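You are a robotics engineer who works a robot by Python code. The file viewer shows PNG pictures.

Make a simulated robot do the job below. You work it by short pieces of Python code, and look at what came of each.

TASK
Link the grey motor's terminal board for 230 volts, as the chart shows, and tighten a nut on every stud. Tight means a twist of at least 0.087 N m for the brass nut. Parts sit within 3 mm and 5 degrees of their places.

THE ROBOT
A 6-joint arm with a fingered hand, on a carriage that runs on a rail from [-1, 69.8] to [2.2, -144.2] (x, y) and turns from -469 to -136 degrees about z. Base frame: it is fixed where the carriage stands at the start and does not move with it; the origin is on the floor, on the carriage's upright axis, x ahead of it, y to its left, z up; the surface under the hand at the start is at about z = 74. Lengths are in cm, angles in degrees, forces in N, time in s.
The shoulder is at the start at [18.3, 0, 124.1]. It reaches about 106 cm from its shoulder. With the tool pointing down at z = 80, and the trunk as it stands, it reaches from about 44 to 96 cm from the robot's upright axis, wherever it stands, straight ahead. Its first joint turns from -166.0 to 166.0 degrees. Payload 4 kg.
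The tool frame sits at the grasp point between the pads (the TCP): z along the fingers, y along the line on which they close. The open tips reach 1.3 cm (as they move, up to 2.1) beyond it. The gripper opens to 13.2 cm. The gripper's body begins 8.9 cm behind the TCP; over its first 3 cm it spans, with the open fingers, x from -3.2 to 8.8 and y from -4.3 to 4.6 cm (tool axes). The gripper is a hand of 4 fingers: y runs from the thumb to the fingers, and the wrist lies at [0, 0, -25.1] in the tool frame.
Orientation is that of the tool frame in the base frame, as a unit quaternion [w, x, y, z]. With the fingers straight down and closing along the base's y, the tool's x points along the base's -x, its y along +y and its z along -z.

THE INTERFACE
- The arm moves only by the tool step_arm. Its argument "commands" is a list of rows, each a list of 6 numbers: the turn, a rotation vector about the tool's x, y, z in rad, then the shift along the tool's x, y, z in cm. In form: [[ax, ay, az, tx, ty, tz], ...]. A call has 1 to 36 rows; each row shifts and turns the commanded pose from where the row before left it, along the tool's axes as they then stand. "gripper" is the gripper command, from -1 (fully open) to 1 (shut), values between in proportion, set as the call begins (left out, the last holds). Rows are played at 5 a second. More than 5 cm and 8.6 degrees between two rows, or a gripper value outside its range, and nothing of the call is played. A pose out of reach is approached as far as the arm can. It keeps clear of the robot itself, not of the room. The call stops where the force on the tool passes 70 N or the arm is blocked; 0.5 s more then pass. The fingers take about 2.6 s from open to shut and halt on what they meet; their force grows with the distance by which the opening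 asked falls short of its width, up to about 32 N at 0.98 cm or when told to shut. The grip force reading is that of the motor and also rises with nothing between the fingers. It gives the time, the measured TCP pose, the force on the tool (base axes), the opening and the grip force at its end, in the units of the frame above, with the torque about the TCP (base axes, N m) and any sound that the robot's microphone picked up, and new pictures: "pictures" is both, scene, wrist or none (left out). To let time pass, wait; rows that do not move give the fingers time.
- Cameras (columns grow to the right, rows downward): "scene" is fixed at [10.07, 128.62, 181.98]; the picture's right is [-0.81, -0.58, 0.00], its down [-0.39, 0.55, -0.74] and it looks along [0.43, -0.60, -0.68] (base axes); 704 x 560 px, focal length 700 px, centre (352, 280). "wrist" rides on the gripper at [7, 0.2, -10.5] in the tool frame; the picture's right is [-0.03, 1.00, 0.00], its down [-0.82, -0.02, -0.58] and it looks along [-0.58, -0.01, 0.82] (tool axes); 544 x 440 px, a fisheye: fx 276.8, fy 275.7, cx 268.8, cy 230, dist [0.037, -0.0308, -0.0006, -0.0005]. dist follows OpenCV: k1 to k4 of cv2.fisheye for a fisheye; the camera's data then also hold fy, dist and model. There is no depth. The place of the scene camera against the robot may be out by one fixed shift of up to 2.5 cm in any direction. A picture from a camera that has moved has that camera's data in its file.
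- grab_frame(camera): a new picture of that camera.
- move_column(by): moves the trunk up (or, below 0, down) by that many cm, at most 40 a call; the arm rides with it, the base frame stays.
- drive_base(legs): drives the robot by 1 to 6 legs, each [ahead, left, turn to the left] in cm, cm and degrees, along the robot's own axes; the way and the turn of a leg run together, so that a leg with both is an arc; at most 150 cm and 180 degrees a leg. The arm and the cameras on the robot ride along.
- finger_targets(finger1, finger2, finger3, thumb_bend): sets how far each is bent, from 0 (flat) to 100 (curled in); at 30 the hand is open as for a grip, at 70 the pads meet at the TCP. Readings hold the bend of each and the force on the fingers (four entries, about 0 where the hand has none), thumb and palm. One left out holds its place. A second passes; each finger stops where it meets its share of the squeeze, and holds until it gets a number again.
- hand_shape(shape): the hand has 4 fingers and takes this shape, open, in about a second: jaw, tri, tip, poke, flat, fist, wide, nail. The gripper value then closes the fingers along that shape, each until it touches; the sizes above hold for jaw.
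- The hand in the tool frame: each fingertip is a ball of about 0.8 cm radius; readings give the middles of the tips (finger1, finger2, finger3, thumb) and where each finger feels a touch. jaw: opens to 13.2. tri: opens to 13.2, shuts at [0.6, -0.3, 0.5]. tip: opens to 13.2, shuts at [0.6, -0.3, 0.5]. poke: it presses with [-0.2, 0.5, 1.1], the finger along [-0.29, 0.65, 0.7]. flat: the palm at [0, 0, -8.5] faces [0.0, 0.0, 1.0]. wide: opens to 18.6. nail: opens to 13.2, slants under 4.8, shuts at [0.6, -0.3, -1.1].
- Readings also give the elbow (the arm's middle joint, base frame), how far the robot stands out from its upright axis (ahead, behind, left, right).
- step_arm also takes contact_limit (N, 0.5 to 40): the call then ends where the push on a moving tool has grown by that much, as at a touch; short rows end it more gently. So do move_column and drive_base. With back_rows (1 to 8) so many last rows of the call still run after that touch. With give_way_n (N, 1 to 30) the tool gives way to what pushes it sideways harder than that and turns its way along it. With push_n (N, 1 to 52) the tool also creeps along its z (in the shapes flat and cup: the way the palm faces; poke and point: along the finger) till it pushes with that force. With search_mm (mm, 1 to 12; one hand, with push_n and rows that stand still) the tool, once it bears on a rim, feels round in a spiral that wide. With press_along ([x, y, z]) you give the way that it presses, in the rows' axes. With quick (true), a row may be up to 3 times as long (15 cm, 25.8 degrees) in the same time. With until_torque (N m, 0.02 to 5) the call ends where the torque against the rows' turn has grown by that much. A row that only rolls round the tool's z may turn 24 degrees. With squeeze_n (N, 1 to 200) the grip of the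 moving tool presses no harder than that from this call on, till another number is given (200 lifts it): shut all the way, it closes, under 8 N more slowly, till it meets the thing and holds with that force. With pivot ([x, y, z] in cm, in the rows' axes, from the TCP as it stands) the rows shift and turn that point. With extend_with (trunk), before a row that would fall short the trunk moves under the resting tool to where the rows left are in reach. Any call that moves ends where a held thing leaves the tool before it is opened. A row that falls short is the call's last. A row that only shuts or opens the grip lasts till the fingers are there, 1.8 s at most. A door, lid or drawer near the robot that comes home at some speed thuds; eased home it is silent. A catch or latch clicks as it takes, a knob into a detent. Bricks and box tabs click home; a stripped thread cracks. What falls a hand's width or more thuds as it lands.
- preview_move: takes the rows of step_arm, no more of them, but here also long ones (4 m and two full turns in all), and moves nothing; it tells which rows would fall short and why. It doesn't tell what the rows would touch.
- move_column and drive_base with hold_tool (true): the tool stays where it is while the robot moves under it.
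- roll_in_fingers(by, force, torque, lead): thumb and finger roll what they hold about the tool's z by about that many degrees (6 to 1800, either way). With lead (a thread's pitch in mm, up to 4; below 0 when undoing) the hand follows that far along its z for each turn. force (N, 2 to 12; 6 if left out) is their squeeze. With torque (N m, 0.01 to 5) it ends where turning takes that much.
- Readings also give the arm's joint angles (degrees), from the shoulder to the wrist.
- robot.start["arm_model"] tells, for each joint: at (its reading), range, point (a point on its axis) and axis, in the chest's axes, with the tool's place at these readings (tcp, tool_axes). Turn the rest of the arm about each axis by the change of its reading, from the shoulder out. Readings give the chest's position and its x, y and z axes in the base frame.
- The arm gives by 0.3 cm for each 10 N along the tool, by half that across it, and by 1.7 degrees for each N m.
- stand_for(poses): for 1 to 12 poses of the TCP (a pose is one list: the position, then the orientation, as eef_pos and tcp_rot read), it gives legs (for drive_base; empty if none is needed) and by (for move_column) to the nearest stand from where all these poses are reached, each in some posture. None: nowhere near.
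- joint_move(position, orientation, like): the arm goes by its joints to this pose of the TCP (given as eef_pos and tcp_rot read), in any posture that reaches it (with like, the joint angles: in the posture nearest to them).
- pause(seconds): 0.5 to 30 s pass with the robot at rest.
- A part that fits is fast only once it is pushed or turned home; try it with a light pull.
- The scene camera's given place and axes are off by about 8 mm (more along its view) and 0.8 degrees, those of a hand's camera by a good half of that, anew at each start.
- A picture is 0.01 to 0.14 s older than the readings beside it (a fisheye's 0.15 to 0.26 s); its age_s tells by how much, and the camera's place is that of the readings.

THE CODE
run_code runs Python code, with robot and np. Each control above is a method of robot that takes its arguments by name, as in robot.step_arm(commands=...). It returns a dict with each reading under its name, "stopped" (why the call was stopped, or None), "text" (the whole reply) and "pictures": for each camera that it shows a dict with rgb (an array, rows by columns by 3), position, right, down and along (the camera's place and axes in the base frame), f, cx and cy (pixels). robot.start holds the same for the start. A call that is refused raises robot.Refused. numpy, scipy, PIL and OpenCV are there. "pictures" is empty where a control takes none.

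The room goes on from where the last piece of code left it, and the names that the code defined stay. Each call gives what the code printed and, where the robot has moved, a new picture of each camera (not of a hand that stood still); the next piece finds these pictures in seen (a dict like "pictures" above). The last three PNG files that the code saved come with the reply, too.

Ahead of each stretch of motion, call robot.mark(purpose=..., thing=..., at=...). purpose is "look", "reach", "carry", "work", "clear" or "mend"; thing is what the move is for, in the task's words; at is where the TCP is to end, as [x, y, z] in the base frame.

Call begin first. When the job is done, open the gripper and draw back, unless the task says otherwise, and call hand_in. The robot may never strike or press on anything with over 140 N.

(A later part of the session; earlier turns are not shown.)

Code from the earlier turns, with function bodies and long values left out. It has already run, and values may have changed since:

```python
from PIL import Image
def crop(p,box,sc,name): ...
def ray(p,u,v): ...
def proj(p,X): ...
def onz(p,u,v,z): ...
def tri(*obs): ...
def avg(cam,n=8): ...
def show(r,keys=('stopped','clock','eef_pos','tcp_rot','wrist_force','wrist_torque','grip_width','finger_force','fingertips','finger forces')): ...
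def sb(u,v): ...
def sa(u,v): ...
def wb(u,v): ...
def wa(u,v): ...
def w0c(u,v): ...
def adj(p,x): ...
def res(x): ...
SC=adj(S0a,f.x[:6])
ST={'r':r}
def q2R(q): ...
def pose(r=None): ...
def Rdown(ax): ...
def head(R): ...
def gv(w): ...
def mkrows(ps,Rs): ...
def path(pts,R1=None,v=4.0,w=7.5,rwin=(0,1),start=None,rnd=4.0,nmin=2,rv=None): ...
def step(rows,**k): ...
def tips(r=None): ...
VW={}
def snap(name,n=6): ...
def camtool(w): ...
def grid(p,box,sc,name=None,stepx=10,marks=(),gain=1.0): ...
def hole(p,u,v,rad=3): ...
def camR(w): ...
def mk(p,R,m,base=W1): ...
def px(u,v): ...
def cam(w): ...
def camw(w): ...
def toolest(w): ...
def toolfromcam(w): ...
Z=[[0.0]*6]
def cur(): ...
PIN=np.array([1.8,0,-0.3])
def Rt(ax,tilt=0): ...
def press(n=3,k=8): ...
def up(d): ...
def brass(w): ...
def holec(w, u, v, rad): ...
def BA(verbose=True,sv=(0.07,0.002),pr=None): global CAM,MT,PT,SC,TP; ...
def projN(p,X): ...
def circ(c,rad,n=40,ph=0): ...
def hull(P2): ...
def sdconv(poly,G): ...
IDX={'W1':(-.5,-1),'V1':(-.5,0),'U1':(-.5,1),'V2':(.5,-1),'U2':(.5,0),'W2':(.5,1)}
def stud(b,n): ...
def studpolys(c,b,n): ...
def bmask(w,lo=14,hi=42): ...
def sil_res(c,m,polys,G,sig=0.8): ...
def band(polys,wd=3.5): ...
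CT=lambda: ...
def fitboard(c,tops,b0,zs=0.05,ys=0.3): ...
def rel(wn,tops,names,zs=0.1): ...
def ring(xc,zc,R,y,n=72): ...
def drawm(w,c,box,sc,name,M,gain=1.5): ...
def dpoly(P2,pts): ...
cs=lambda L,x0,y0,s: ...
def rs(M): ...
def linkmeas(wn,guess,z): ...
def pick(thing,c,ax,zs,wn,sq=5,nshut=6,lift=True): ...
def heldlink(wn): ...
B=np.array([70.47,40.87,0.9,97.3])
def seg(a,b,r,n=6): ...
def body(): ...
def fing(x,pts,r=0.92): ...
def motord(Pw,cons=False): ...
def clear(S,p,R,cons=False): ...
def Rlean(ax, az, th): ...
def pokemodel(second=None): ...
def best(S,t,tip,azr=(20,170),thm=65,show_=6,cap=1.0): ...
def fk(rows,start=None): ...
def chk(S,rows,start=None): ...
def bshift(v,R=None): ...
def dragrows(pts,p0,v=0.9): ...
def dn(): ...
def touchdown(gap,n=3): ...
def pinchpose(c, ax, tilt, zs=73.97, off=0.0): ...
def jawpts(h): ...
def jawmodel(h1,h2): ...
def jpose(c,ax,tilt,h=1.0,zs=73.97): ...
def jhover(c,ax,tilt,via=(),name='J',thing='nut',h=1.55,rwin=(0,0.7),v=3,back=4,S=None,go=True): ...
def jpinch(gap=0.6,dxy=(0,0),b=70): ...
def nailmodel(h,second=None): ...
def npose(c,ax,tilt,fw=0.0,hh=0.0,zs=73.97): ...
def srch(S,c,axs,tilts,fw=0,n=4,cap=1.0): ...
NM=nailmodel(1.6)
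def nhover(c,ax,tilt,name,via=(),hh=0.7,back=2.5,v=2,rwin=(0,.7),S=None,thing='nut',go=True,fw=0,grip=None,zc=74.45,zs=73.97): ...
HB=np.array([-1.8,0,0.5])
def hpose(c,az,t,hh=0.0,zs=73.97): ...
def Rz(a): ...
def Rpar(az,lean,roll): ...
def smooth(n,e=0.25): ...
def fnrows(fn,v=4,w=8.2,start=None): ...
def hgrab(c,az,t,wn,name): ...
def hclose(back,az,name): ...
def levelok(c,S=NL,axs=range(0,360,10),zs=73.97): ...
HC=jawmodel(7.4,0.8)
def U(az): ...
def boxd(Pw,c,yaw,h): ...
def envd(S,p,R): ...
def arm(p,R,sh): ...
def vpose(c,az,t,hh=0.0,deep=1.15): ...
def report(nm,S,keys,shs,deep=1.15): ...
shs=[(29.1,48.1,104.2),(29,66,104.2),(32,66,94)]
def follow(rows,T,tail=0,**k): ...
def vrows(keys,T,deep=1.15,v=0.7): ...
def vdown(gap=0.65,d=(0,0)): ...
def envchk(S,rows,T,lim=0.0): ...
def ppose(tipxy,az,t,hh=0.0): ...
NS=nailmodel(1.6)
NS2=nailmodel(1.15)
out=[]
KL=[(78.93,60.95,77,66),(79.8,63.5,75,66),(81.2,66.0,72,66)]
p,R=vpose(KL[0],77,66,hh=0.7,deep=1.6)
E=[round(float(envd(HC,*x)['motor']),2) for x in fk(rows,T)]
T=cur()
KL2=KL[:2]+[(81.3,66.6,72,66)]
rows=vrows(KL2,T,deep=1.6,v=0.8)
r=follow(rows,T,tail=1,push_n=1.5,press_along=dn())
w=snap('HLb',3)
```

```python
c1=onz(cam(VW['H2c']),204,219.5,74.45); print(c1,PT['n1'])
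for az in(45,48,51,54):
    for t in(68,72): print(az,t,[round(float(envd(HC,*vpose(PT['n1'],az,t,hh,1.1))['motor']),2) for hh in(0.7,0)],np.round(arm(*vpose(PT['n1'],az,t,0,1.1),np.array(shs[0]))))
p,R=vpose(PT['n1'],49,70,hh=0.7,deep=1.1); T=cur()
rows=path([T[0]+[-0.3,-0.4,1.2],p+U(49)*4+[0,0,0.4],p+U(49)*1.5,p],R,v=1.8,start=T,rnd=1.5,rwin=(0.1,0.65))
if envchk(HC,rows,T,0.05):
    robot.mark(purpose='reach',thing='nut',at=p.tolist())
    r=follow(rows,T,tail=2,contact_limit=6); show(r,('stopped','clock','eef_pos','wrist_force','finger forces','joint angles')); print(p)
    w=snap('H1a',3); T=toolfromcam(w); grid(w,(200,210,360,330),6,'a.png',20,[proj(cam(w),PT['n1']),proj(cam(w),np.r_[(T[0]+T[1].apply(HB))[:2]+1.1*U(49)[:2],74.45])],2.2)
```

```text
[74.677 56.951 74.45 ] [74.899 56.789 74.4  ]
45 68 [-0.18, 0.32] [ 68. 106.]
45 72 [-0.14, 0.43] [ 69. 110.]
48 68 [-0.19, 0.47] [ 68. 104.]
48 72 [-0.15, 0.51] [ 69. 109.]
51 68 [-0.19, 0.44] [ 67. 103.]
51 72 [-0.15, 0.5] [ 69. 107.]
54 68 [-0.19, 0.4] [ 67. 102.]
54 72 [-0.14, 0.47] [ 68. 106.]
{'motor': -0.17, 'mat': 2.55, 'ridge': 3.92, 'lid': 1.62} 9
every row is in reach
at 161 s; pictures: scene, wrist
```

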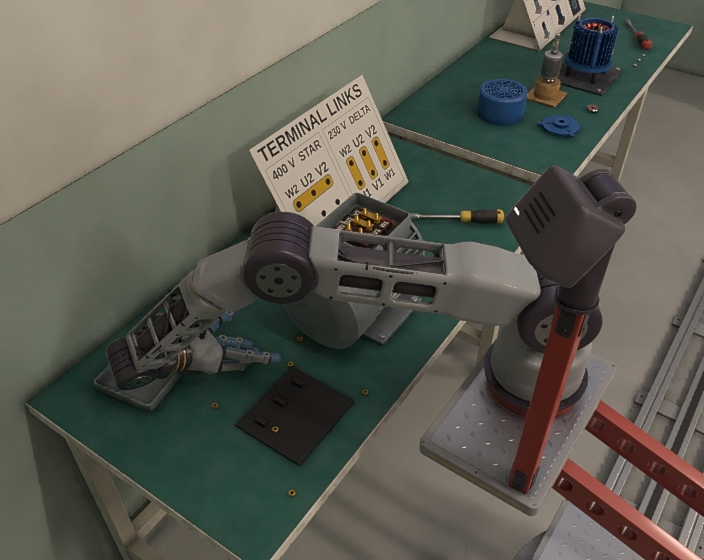

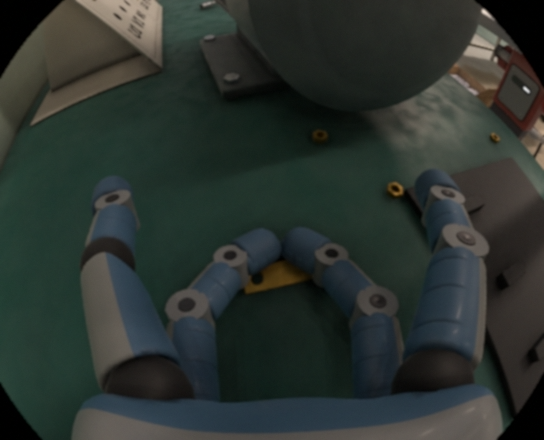

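```python
HO=jawmodel(7.4,1.8)
c1=np.array([74.85,56.83,74.45])
p,R=vpose(c1,49,70,hh=0.3,deep=-1.8); T=cur()
rows=path([T[0]+[-0.3,-0.4,1.1],p+U(49)*1.5+[0,0,0.6],p],R,v=1.8,start=T,rnd=1.2,rwin=(0.1,0.85))
if envchk(HO,rows,T,0.1):
    robot.mark(purpose='reach',thing='nut',at=p.tolist())
    r=follow(rows,T); show(r,('stopped','clock','eef_pos','wrist_force','finger forces','joint angles')); print(p)
    r=robot.finger_targets(finger2=64,finger3=64); ST['r']=r; show(r,('clock','bend','fingertips','finger forces'))
    w=snap('H1a',3); T=toolfromcam(w); grid(w,(200,180,360,330),6,'a.png',20,[proj(cam(w),c1),proj(cam(w),np.r_[(T[0]+T[1].apply(HB))[:2]-1.8*U(49)[:2],74.45])],2.2)
```

```text
{'motor': 2.03, 'mat': 2.76, 'ridge': 3.75, 'lid': 1.7} 7
every row is in reach
stopped: None | clock: 163.1 | eef_pos: [75.98, 58.29, 76.75] | wrist_force: [0.0, 0.0, 0.2] | finger forces: [0.1, 0.0, 0.0, 0.1, 0.0, 0.0] | joint angles: [-23.9, 73.3, 0.0, 68.2, -23.6, 104.9, -105.7]
[75.935 58.078 76.929]
clock: 164.4 | bend: [30.0, 65.0, 65.0, 31.0] | fingertips: [[1.82, 7.35, 0.64], [-1.82, 1.52, 0.64], [-1.81, -1.64, 0.54], [1.8, -8.13, 0.25]] | finger forces: [0.1, 0.1, 0.0, 0.0, 0.1, 0.0]
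at 164 s; pictures: scene, wrist, a.png
```

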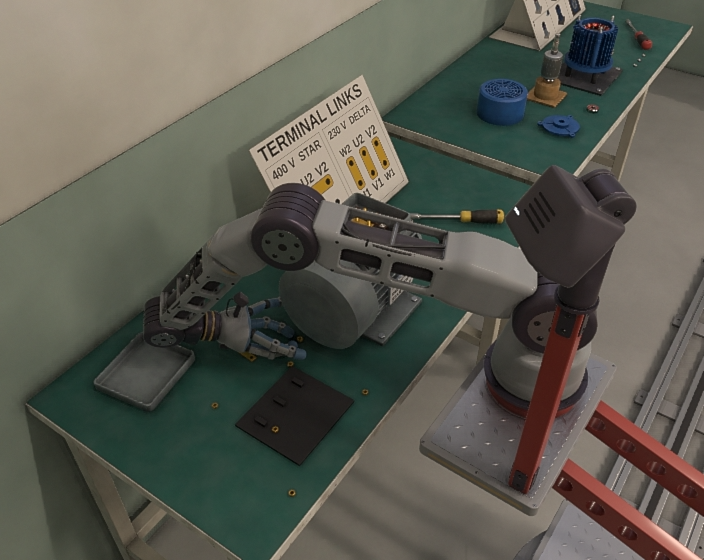

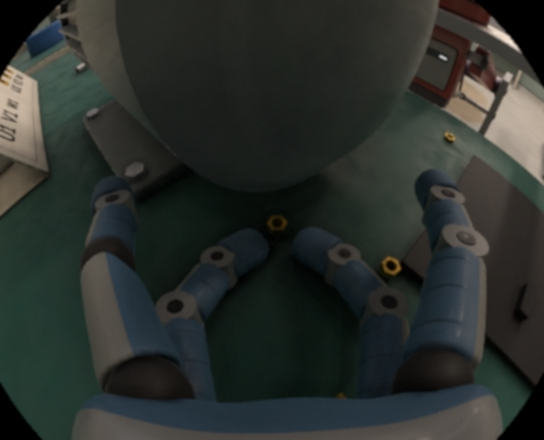

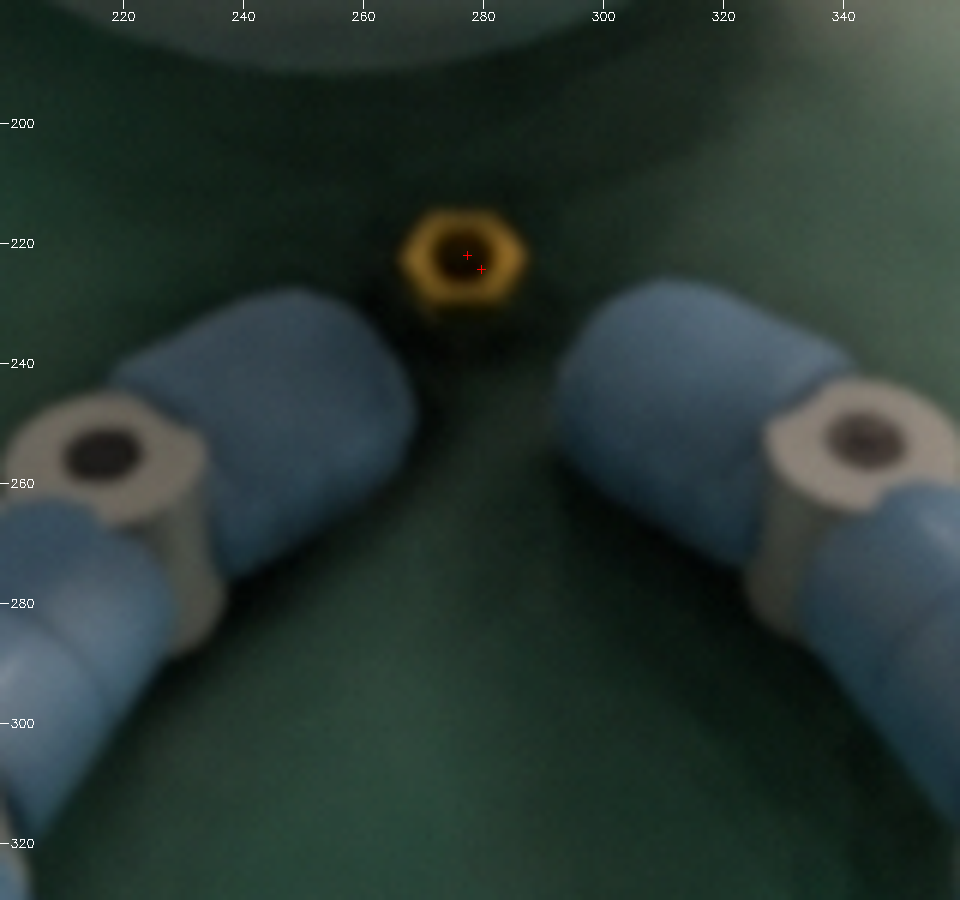

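```python
T=toolfromcam(VW['H1a']); c1=onz(cam(VW['H1a']),276.7,222.3,74.45); print(c1)
p,R=vpose(c1,49,70,hh=0.22,deep=1.0)
rows=path([p],R,v=0.6,start=T)
if envchk(HO,rows,T,0.05):
    robot.mark(purpose='reach',thing='nut',at=p.tolist())
    r=step(rows+Z,contact_limit=5); show(r,('stopped','clock','eef_pos','wrist_force','finger forces')); print(p)
    if not r['stopped']:
        r=robot.finger_targets(finger2=70,finger3=70); ST['r']=r; show(r,('clock','bend','fingertips','finger forces'))
    w=snap('H1b',3); grid(w,(200,210,360,330),6,'a.png',20,[],2.4)
```

```text
[74.889 56.821 74.45 ]
{'motor': 0.41, 'mat': 2.13, 'ridge': 3.83, 'lid': 1.93} 7
every row is in reach
stopped: None | clock: 166.2 | eef_pos: [74.03, 56.01, 76.81] | wrist_force: [0.3, -0.1, -0.6] | finger forces: [0.1, 0.0, 0.0, 0.1, 0.1, 0.0]
[74.137 55.956 76.849]
clock: 167.3 | bend: [30.0, 68.0, 69.0, 31.0] | fingertips: [[1.82, 7.35, 0.64], [-1.77, 0.98, 0.59], [-1.79, -0.9, 0.54], [1.83, -8.16, 0.31]] | finger forces: [0.0, 0.1, 0.0, 0.0, 0.0, 0.1]
at 167 s; pictures: scene, wrist, a.png
```

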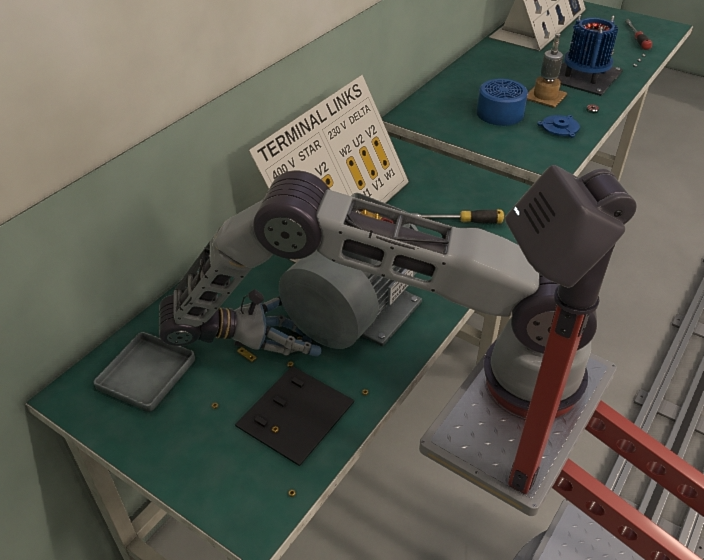

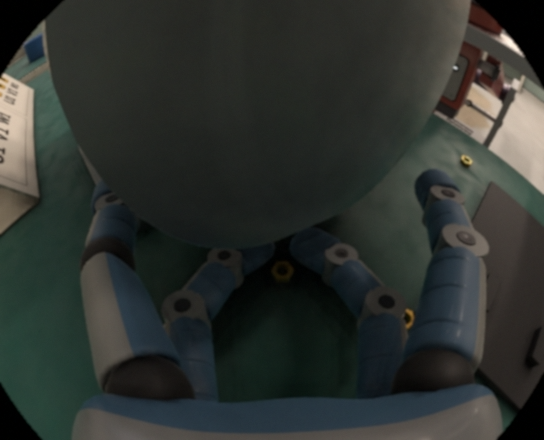

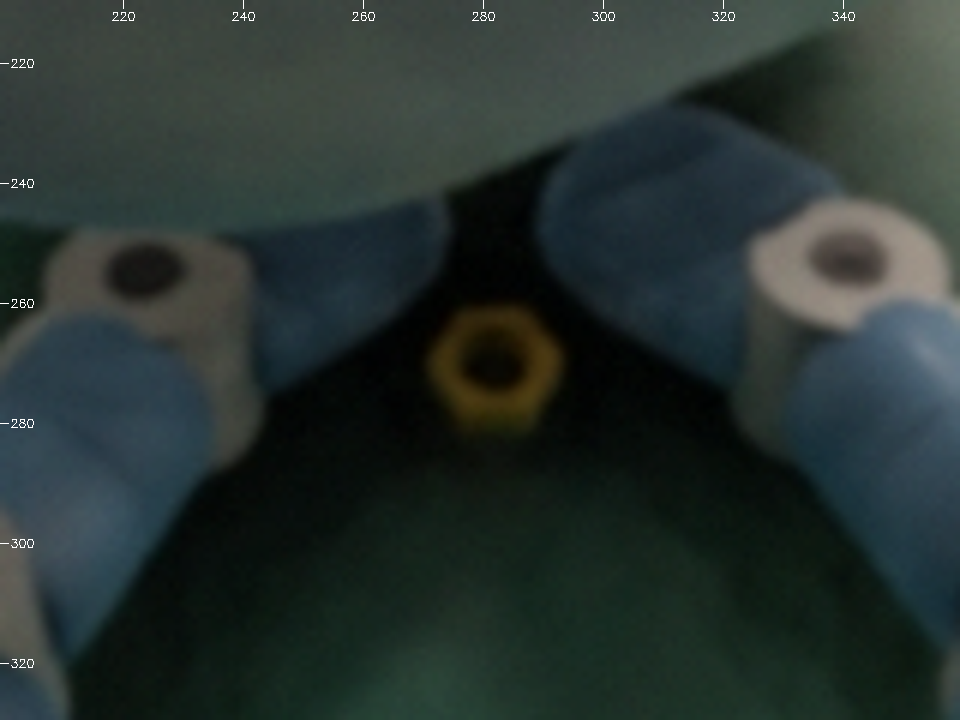

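```python
Sx=avg('scene'); print([onz(SC,*hole(Sx,*uv,rad=1.5),74.12) for uv in((242,350.5),(252,357))])
K1=[(c1[0],c1[1],49,70),(76.3,58.9,53,70),(77.0,62,70,69),(76.8,65.6,79,68)]
report('n1',HC,K1,shs[:1],1.0)
robot.mark(purpose='carry',thing='nut',at=vpose(K1[-1],79,68)[0].tolist())
r=step([bshift([0,0,-0.08])]*5,contact_limit=3); show(r,('stopped','clock','eef_pos','wrist_force','finger forces','touch'))
T=cur(); rows=vrows(K1,T,deep=1.0,v=0.8); print(len(rows))
r=follow(rows,T,tail=1,push_n=1.2,press_along=dn()); show(r,('stopped','clock','eef_pos','wrist_force','finger forces','touch','joint angles'))
w=snap('H1c',3); grid(w,(200,210,360,330),6,'a.png',20,[],2.0)
```

```text
[array([82.502, 65.891, 74.12 ]), array([79.651, 66.17 , 74.12 ])]
n1 {'motor': 0.52, 'mat': 1.6, 'ridge': 2.15, 'lid': 1.73} L,j5 max [[70.0, 108.0]]
stopped: stopped in row 5: the force on the tool changed by as much as was asked; the commanded pose now lies on the row's line, as far along as the tool got | clock: 169.0 | eef_pos: [74.05, 55.93, 76.68] | wrist_force: [0.0, -0.7, 0.4] | finger forces: [0.0, 0.1, 0.1, 0.0, 0.1, 0.0] | touch: None
16
stopped: None | clock: 172.7 | eef_pos: [76.54, 64.4, 76.77] | wrist_force: [0.8, -0.8, 1.6] | finger forces: [0.0, 1.0, 0.1, 0.0, 0.0, 0.0] | touch: [None, [-2.32, 0.72, 1.28], None, None] | joint angles: [-37.1, 69.3, 0.0, 77.7, -38.6, 93.5, -111.5]
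at 173 s; pictures: scene, wrist, a.png
```

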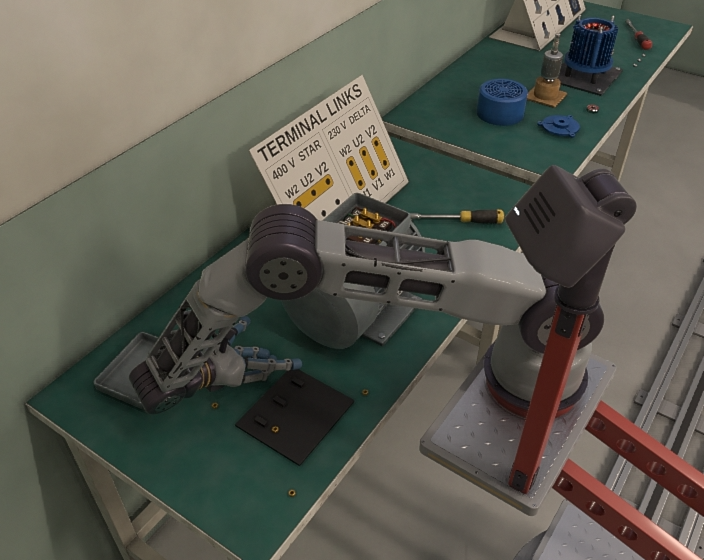

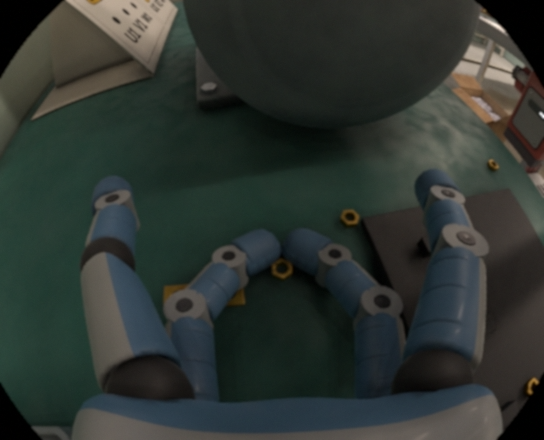

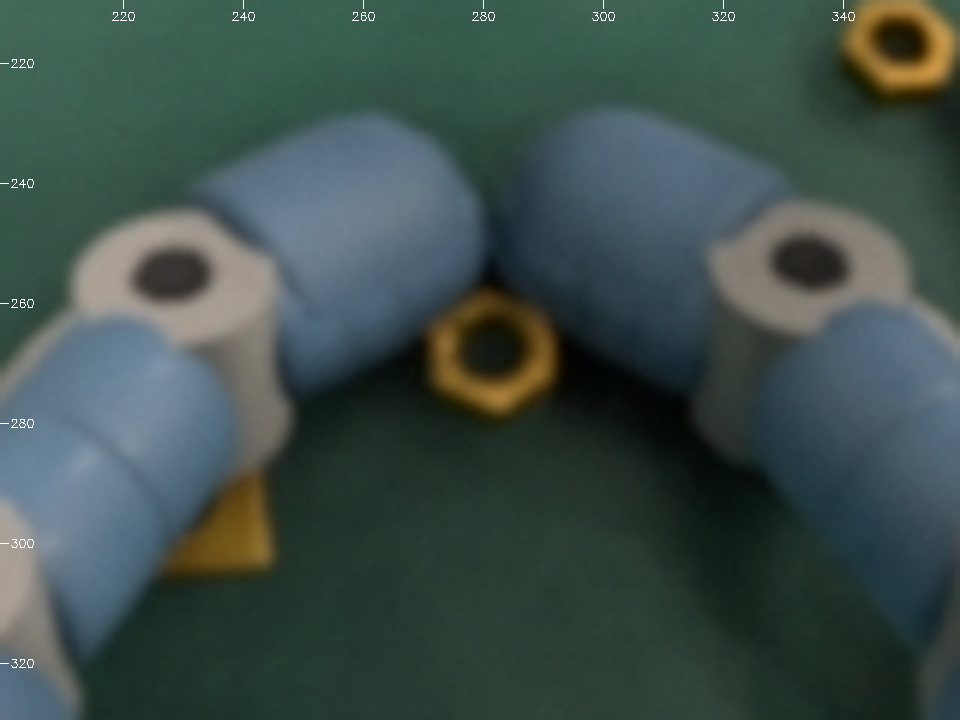

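```python
w=VW['H1c']; PT['n1']=onz(cam(w),281.3,267.8,74.45); PT['n2']=onz(cam(w),349.3,216.7,74.45); print(PT['n1'],PT['n2'])
La=np.array([79.651,66.17,74.12]); Lb=np.array([82.502,65.891,74.12]); c=(La+Lb)/2; ax=174.4
Rg=Rt(ax); tgt=np.r_[c[:2]+[0,1.5],82]-Rg.apply(PIN); T=cur()
rows=path([T[0]+[-0.05,-0.3,1.5],T[0]+[2,2.5,5.5],tgt],Rg,v=3,w=8.3,start=T,rnd=1.5,rwin=(0.08,1))
print([round(min(p[2]+R.apply(HC[:,:3])[:,2]-HC[:,3]),2) for p,R in fk(rows,T)])
if envchk(jawmodel(7.4,0.8),rows,T,0.3):
    print(envd(jawmodel(7.4,7.4),tgt,Rg))
    robot.mark(purpose='reach',thing='link',at=(tgt-[0,1.5,8]).tolist())
    r=follow(rows,T,squeeze_n=200); show(r,('stopped','clock','eef_pos','wrist_force','joint angles'))
    r=robot.hand_shape(shape='nail'); ST['r']=r; show(r,('clock','bend','fingertips'))
    w=snap('L2h0',3); c_=cam(w); grid(w,(160,60,420,260),4,'a.png',20,[proj(c_,x) for x in(La,Lb,PT['n1'],PT['n2'])],1.8)
```

```text
[76.74  65.517 74.45 ] [72.095 63.155 74.45 ]
[np.float64(74.17), np.float64(74.53), np.float64(75.07), np.float64(75.75), np.float64(76.41), np.float64(77.05), np.float64(77.7), np.float64(78.38), np.float64(79.05), np.float64(79.59), np.float64(79.85), np.float64(79.84), np.float64(79.88), np.float64(80.0), np.float64(80.14), np.float64(80.26), np.float64(80.32)]
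{'motor': 2.19, 'mat': 1.72, 'ridge': 2.43, 'lid': 4.62} 17
every row is in reach
{'motor': np.float64(2.9608965441798047), 'mat': np.float64(10.656038210762123), 'ridge': np.float64(12.742453769941081), 'lid': np.float64(4.297177900524712)}
stopped: None | clock: 176.3 | eef_pos: [82.83, 67.32, 81.75] | wrist_force: [0.4, -0.4, 1.0] | joint angles: [-19.5, 40.5, 0.0, 101.3, 0.3, 38.0, -65.0]
clock: 177.2 | bend: [30.0, 31.0, 30.0, 31.0] | fingertips: [[1.82, 7.35, 0.64], [-1.82, 7.35, 0.44], [-1.81, -7.43, 0.47], [1.79, -7.39, 0.56]]
at 177 s; pictures: scene, wrist, a.png
```

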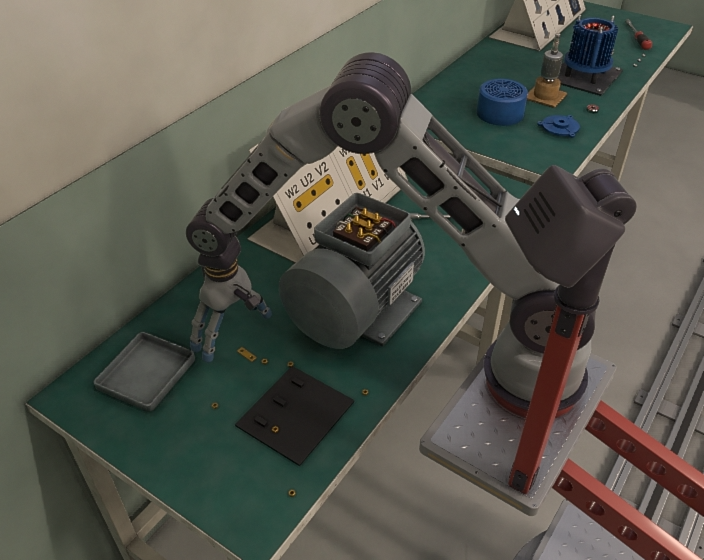

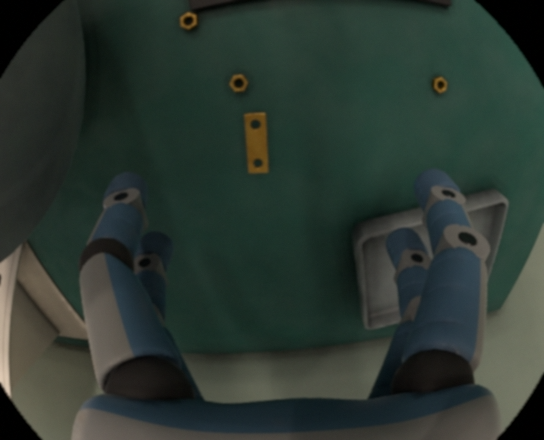

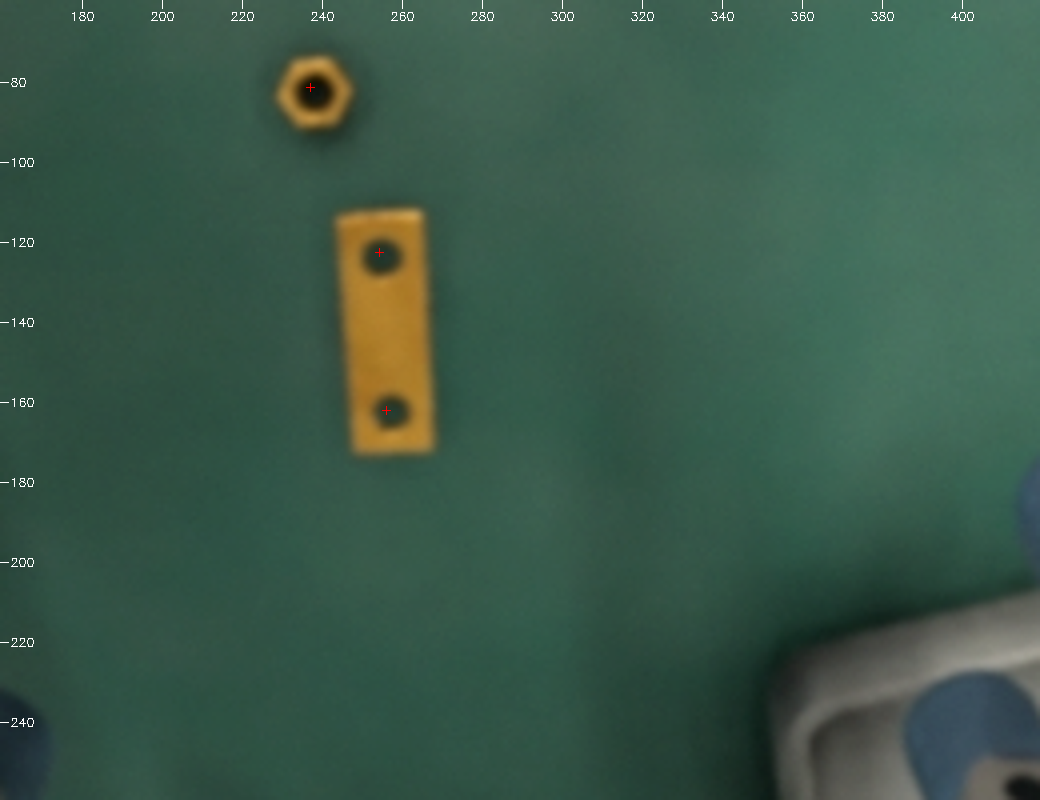

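```python
c,ax,uvs=linkmeas('L2h0',[La,Lb],74.12); print(c,ax)
Rg=Rt(ax); tgt=np.r_[c[:2],75.8]-Rg.apply(PIN)
rows=path([tgt+[0,0,2.5],tgt],Rg,v=0.8,start=toolfromcam(VW['L2h0']),rnd=2,rwin=(0,0.7)); print(len(rows))
robot.mark(purpose='reach',thing='link',at=tgt.tolist())
r=step(rows+Z,gripper=gv(2.5)); show(r)
w=snap('L2h'); c,ax,uvs=linkmeas('L2h',[La,Lb],74.12); print(c,ax)
ok=r['grip_width']<2.8 and pick('link',c,ax,73.93,'L2h'); print(ok)
Image.fromarray(np.hstack([grid(VW[k],(235,130,330,260),3,None,20,(),1.7) for k in('L2h','L2hp','L2hc','L2hl') if k in VW])).save('a.png')
```

```text
holes [array([79.751, 66.21 , 74.12 ]), array([82.541, 65.98 , 74.12 ])] len 2.800146547363449
[81.146 66.095 74.12 ] 175.29762020879727
10
stopped: None | clock: 179.8 | eef_pos: [82.92, 65.91, 75.5] | tcp_rot: [0.002, 0.04, 0.999, -0.002] | wrist_force: [0.6, 0.1, -1.2] | wrist_torque: [-0.03, -0.02, 0.01] | grip_width: 2.46 | finger_force: 0.1 | fingertips: [[1.79, 1.93, -1.13], [-1.83, 1.9, -1.11], [-1.8, -1.92, -1.11], [1.79, -2.02, -1.12]] | finger forces: [0.1, 0.0, 0.0, 0.0, 0.0, 0.0]
holes [array([79.775, 66.132, 74.12 ]), array([82.559, 65.897, 74.12 ])] len 2.7938672844182895
[81.167 66.014 74.12 ] 175.18773018080788
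stopped: None | eef_pos: [82.98, 65.96, 73.72] | wrist_force: [0.5, -0.2, -0.6]
press [82.99, 65.94, 73.71] [-0.2, 0.3, 3.9] [-0.38, -0.01, 3.08] 182.0
[None, None, [-1.83, -1.69, -0.29], [1.75, -1.93, -0.36]]
stopped: None | clock: 183.5 | eef_pos: [83.0, 65.98, 73.7] | tcp_rot: [-0.001, 0.044, 0.999, 0.003] | wrist_force: [-0.9, 0.2, 3.7] | wrist_torque: [0.02, 0.07, 0.04] | grip_width: 0.53 | finger_force: 5.2 | fingertips: [[1.74, 1.13, -1.02], [-1.79, 0.62, -1.2], [-1.75, -0.76, -1.15], [1.75, -1.46, -1.11]] | finger forces: [5.6, 0.1, 0.0, 0.1, 5.5, 0.1]
[[1.86, 0.64, -0.39], None, None, [1.89, -0.89, -0.39]]
stopped: None | clock: 184.8 | eef_pos: [83.07, 65.91, 76.61] | tcp_rot: [-0.001, 0.044, 0.999, 0.002] | wrist_force: [-0.8, 0.2, 0.2] | wrist_torque: [0.0, -0.04, 0.0] | grip_width: 0.43 | finger_force: 5.0 | fingertips: [[1.74, 1.13, -1.02], [-1.79, 0.62, -1.2], [-1.75, -0.76, -1.15], [1.82, -1.29, -1.17]] | finger forces: [4.8, 0.0, 0.1, 0.0, 4.7, 0.0]
[[1.96, 0.53, -0.35], None, None, [1.92, -0.81, -0.45]]
True
at 185 s; pictures: scene, wrist, a.png
```

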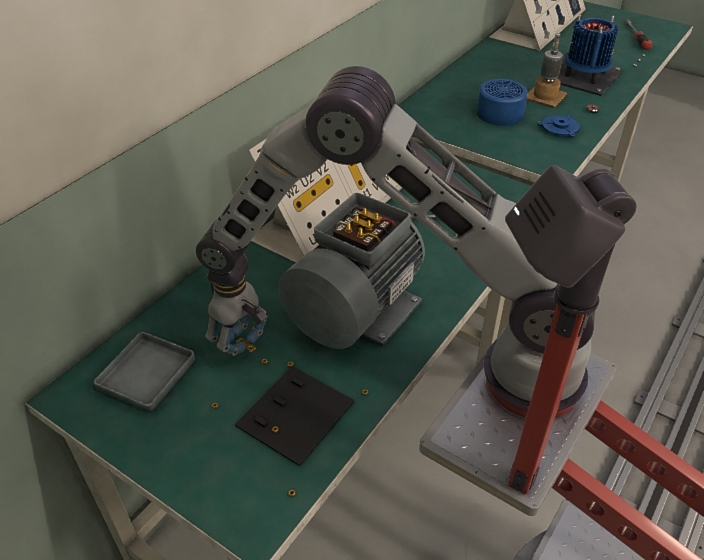

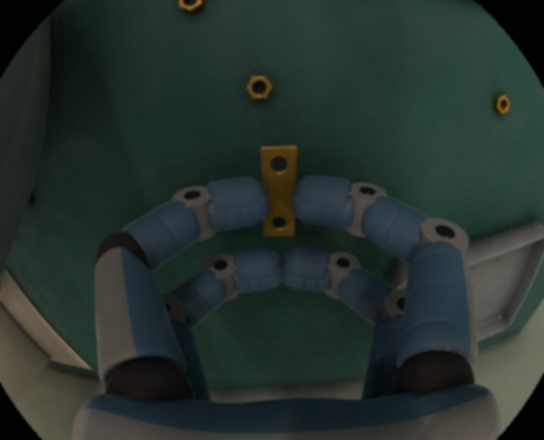

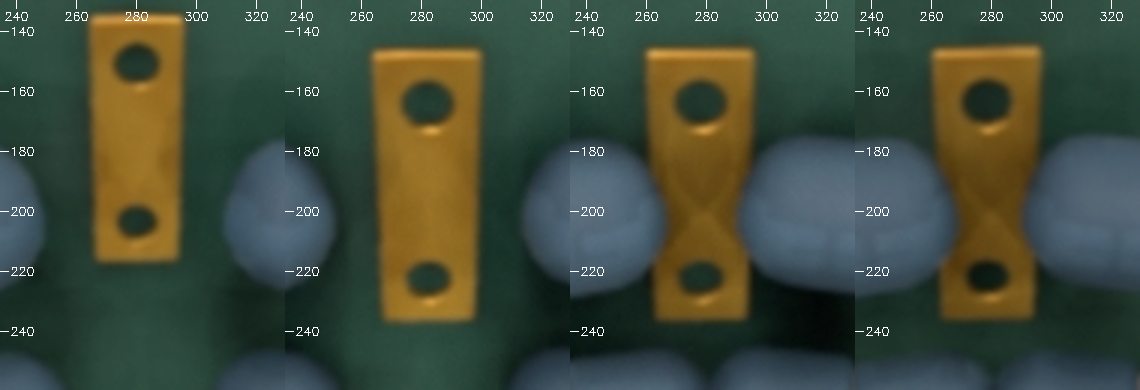

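```python
lc,ly=heldlink('L2hl')
mid=(stud(B,'U1')+stud(B,'W2'))/2
Rg=Rt(180.8+ly); tgt=np.r_[mid,97.8]-Rg.apply([lc[0],lc[1],-0.33]); T=cur(); p0=T[0]
rows=path([[p0[0]-1,p0[1]-0.5,102],[tgt[0],tgt[1],103],tgt],Rg,v=4,start=T,rnd=8,rwin=(0.25,0.85))
if envchk(NM,rows,T,0.5):
    robot.mark(purpose='carry',thing='link',at=tgt.tolist())
    r=step(rows+Z*2); show(r); print(tgt,cur()[0],len(rows))
    w=snap('D1',8); c2=cam(w)
    grid(w,(135,125,315,245),7,'a.png',10,[proj(c2,[*stud(B,n),B[3]]) for n in IDX],1.8)
```

```text
held [array([ 3.256, -0.135, -0.43 ]), array([ 0.492, -0.139, -0.43 ])] 2.763683413301469
{'motor': 3.04, 'mat': 9.58, 'ridge': 11.26, 'lid': 4.63} 16
every row is in reach
stopped: None | clock: 188.5 | eef_pos: [72.22, 43.74, 97.48] | tcp_rot: [-0.001, -0.007, 1.0, 0.0] | wrist_force: [-1.4, 0.4, -0.4] | wrist_torque: [-0.03, -0.02, 0.0] | grip_width: 0.43 | finger_force: 5.6 | fingertips: [[1.74, 1.13, -1.02], [-1.79, 0.62, -1.2], [-1.75, -0.76, -1.15], [1.82, -1.29, -1.17]] | finger forces: [4.7, 0.0, 0.0, 0.0, 4.7, 0.0]
[72.298 43.835 97.47 ] [72.227 43.746 97.455] 16
at 189 s; pictures: scene, wrist, a.png
```

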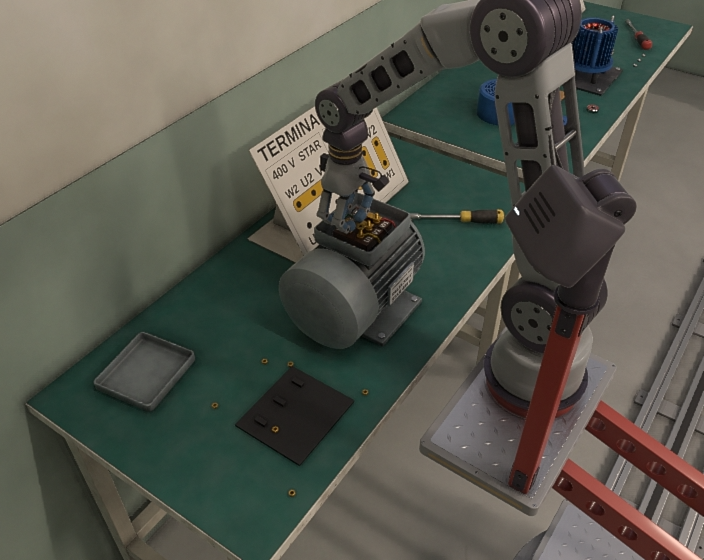

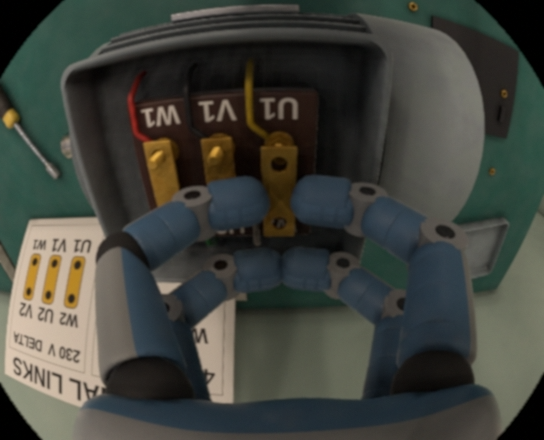

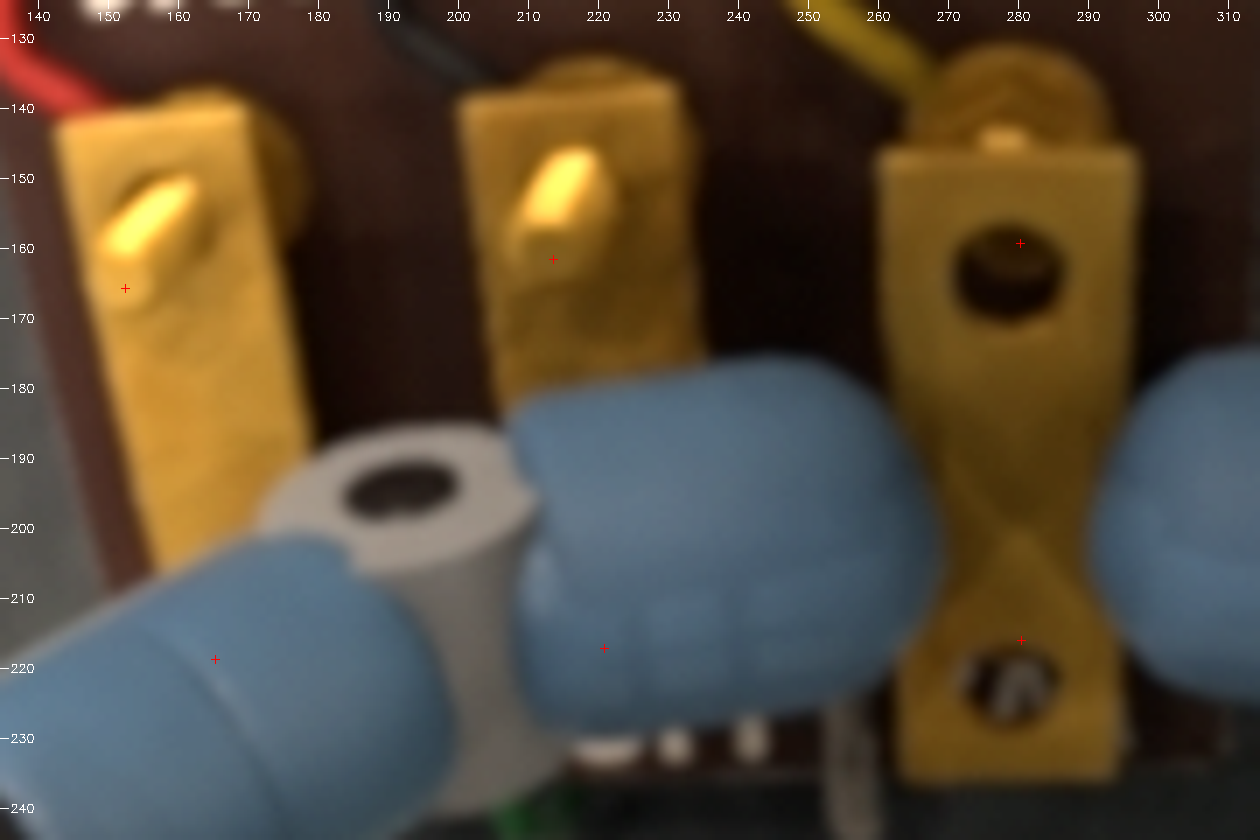

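```python
o=rel('D1',dict(U1=(278.7,158.7),W1=(151.9,164.9),V1=(212.8,160.6)),['U1','W2'])
lc,ly=heldlink('D1')
d=o.mean(0)-lc+[0.05,0,0]; gap=o[:,2].mean()+0.33; print(d,gap,np.degrees(np.arctan2(*(o[0]-o[1])[[1,0]])),ly)
rows=[[0,0,0,d[0],d[1],gap*0.35],[0,0,0,0,0,gap*0.35],[0,0,0,0,0,gap*0.3]]+[[0,0,0,0,0,0.12]]*5+Z
robot.mark(purpose='carry',thing='link',at=(pose()[0]-[0,0,gap+1.2]).tolist())
r=step(rows,contact_limit=5.0); show(r)
w=snap('D2',6); grid(w,(190,125,370,245),7,'a.png',10,[],1.8)
```

```text
D1 [70.464 40.816  0.789 97.225] [ 0.5 -0.2  0.1 -0.1 -0.6  0.3 -0.1 -0.8] 
 [[ 3.203 -0.1    0.239]
 [ 0.403 -0.105  0.231]]
held [array([ 3.156, -0.211, -0.43 ]), array([ 0.447, -0.146, -0.43 ])] 2.7099821117374097
[0.052 0.076 0.665] 0.5649915667931684 0.10864337223768053 -1.3781058535048503
stopped: None | clock: 190.5 | eef_pos: [72.3, 43.9, 96.25] | tcp_rot: [-0.001, -0.007, 1.0, 0.0] | wrist_force: [0.1, -1.7, -0.5] | wrist_torque: [0.01, 0.01, -0.02] | grip_width: 0.42 | finger_force: 5.2 | fingertips: [[1.74, 1.13, -1.02], [-1.79, 0.62, -1.2], [-1.75, -0.76, -1.15], [1.82, -1.29, -1.17]] | finger forces: [4.2, 0.0, 0.1, 0.0, 5.6, 0.1]
at 191 s; pictures: scene, wrist, a.png
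```

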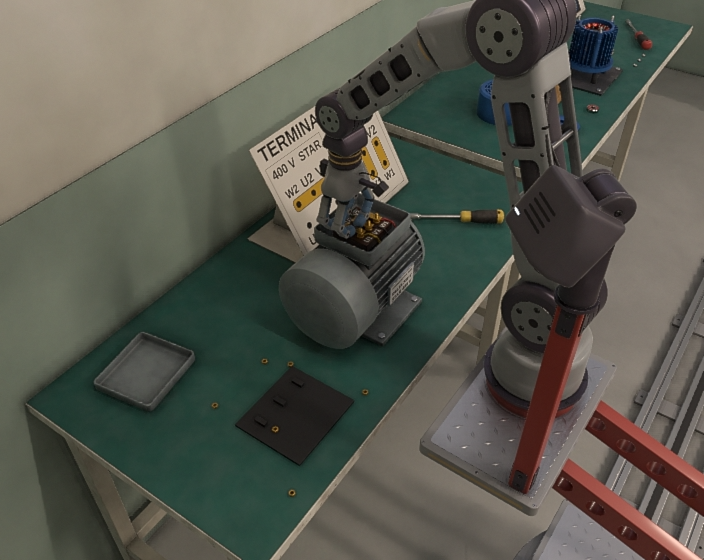

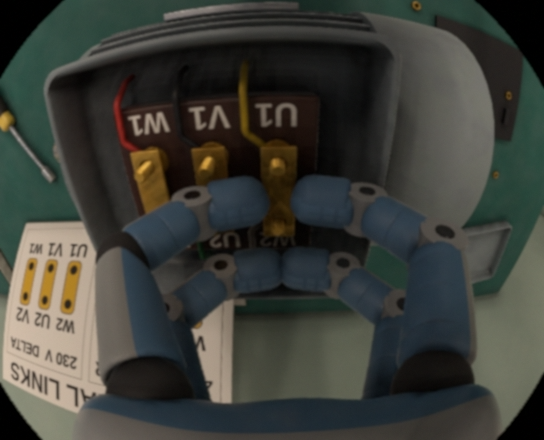

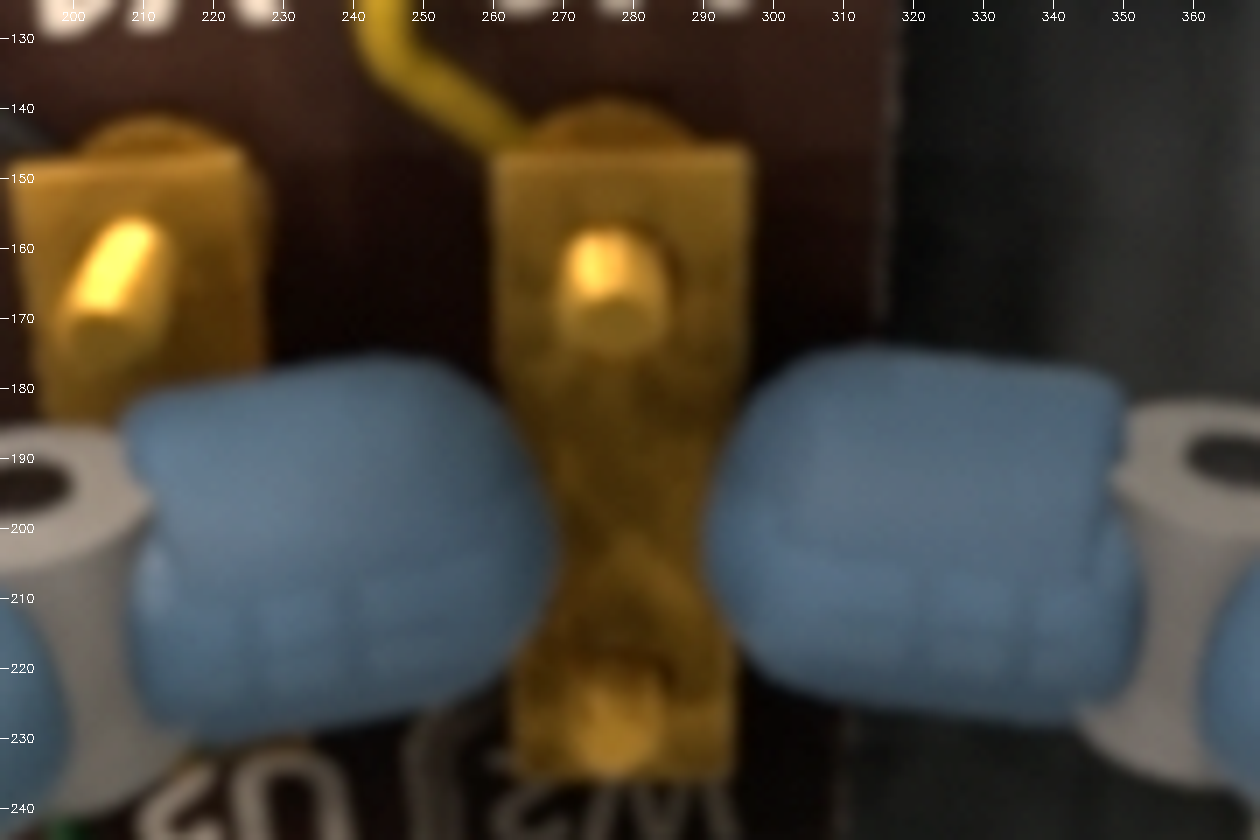

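```python
print(cur())
```

```text
(array([72.287, 43.909, 96.249]), Rotation.from_matrix(array([[-1.   , -0.017, -0.002],
                            [-0.017,  1.   , -0.001],
                            [ 0.002, -0.001, -1.   ]])))
at 191 s; pictures: none, as the robot has not moved
```

```python
w=snap('l3x',6)
grid(w,(150,100,400,330),4,'a.png',20,gain=1.3)
print(ST['r']['text'])
```

```text
clock: 190.5
eef_pos: [72.3, 43.9, 96.25]
tcp_rot: [-0.001, -0.007, 1.0, 0.0]
wrist_force: [0.1, -1.7, -0.5]
wrist_torque: [0.01, 0.01, -0.02]
grip_width: 0.42
finger_force: 5.2
shape: nail
bend: [73.0, 76.0, 75.0, 57.0]
finger forces: [4.2, 0.0, 0.1, 0.0, 5.6, 0.1]
fingertips: [[1.74, 1.13, -1.02], [-1.79, 0.62, -1.2], [-1.75, -0.76, -1.15], [1.82, -1.29, -1.17]]
touch: [[1.88, 0.55, -0.28], -, -, [1.89, -0.86, -0.42]]
joint angles: [5.6, 13.0, 0.0, 120.7, 0.0, 46.4, -96.6]
elbow: [42.3, 46.88, 144.65]
joints allow a turn about the tool's z of: [270.0, -70.0]
trunk travel left (down, up): [-35.7, 27.1]
robot x, y, heading: [-0.9, 47.99, -0.2]
stands out: [78.4, 30.0, 44.8, 215.5]
chest position: [29.14, 48.1, 104.22]
chest axes: [[1.0, -0.0001, -0.0001], [0.0001, 1.0, 0.0], [0.0001, 0.0, 1.0]]
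at 191 s; pictures: a.png
```

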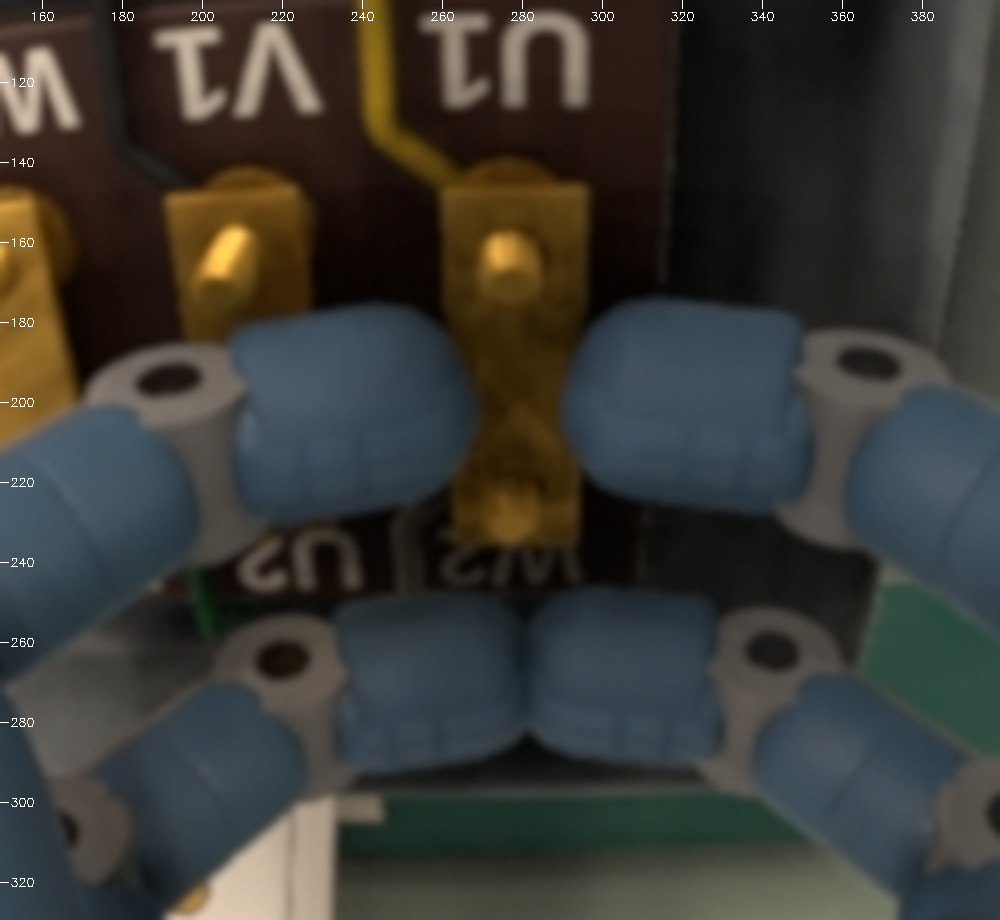

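```python
robot.mark(purpose='carry',thing='link',at=[72.3,43.87,95.95])
r=step([bshift([0,-0.04,-0.12]),up(-0.1),up(-0.1)],contact_limit=4); show(r)
robot.mark(purpose='clear',thing='link',at=[72.3,43.87,98.5])
r=step(Z*2+[up(0.5),up(1.0),up(1.0)]+Z,gripper=gv(1.7)); show(r)
w=snap('l3r',6)
grid(w,(130,80,400,330),4,'a.png',20,gain=1.3)
```

```text
stopped: None | clock: 191.4 | eef_pos: [72.27, 43.93, 95.97] | tcp_rot: [-0.001, -0.007, 1.0, 0.0] | wrist_force: [-0.1, 0.1, -0.2] | wrist_torque: [-0.02, -0.01, 0.04] | grip_width: 0.42 | finger_force: 5.6 | fingertips: [[1.74, 1.13, -1.02], [-1.79, 0.62, -1.2], [-1.75, -0.76, -1.15], [1.82, -1.29, -1.17]] | finger forces: [4.6, 0.0, 0.0, 0.1, 5.0, 0.0]
stopped: None | clock: 193.8 | eef_pos: [72.18, 43.8, 98.54] | tcp_rot: [-0.001, -0.007, 1.0, 0.0] | wrist_force: [0.2, 0.2, 0.3] | wrist_torque: [0.01, 0.01, -0.02] | grip_width: 1.65 | finger_force: 0.0 | fingertips: [[1.78, 1.73, -0.93], [-1.85, 1.61, -1.04], [-1.76, -1.57, -1.22], [1.85, -1.72, -1.18]] | finger forces: [0.0, 0.0, 0.0, 0.0, 0.1, 0.1]
at 194 s; pictures: scene, wrist, a.png
```

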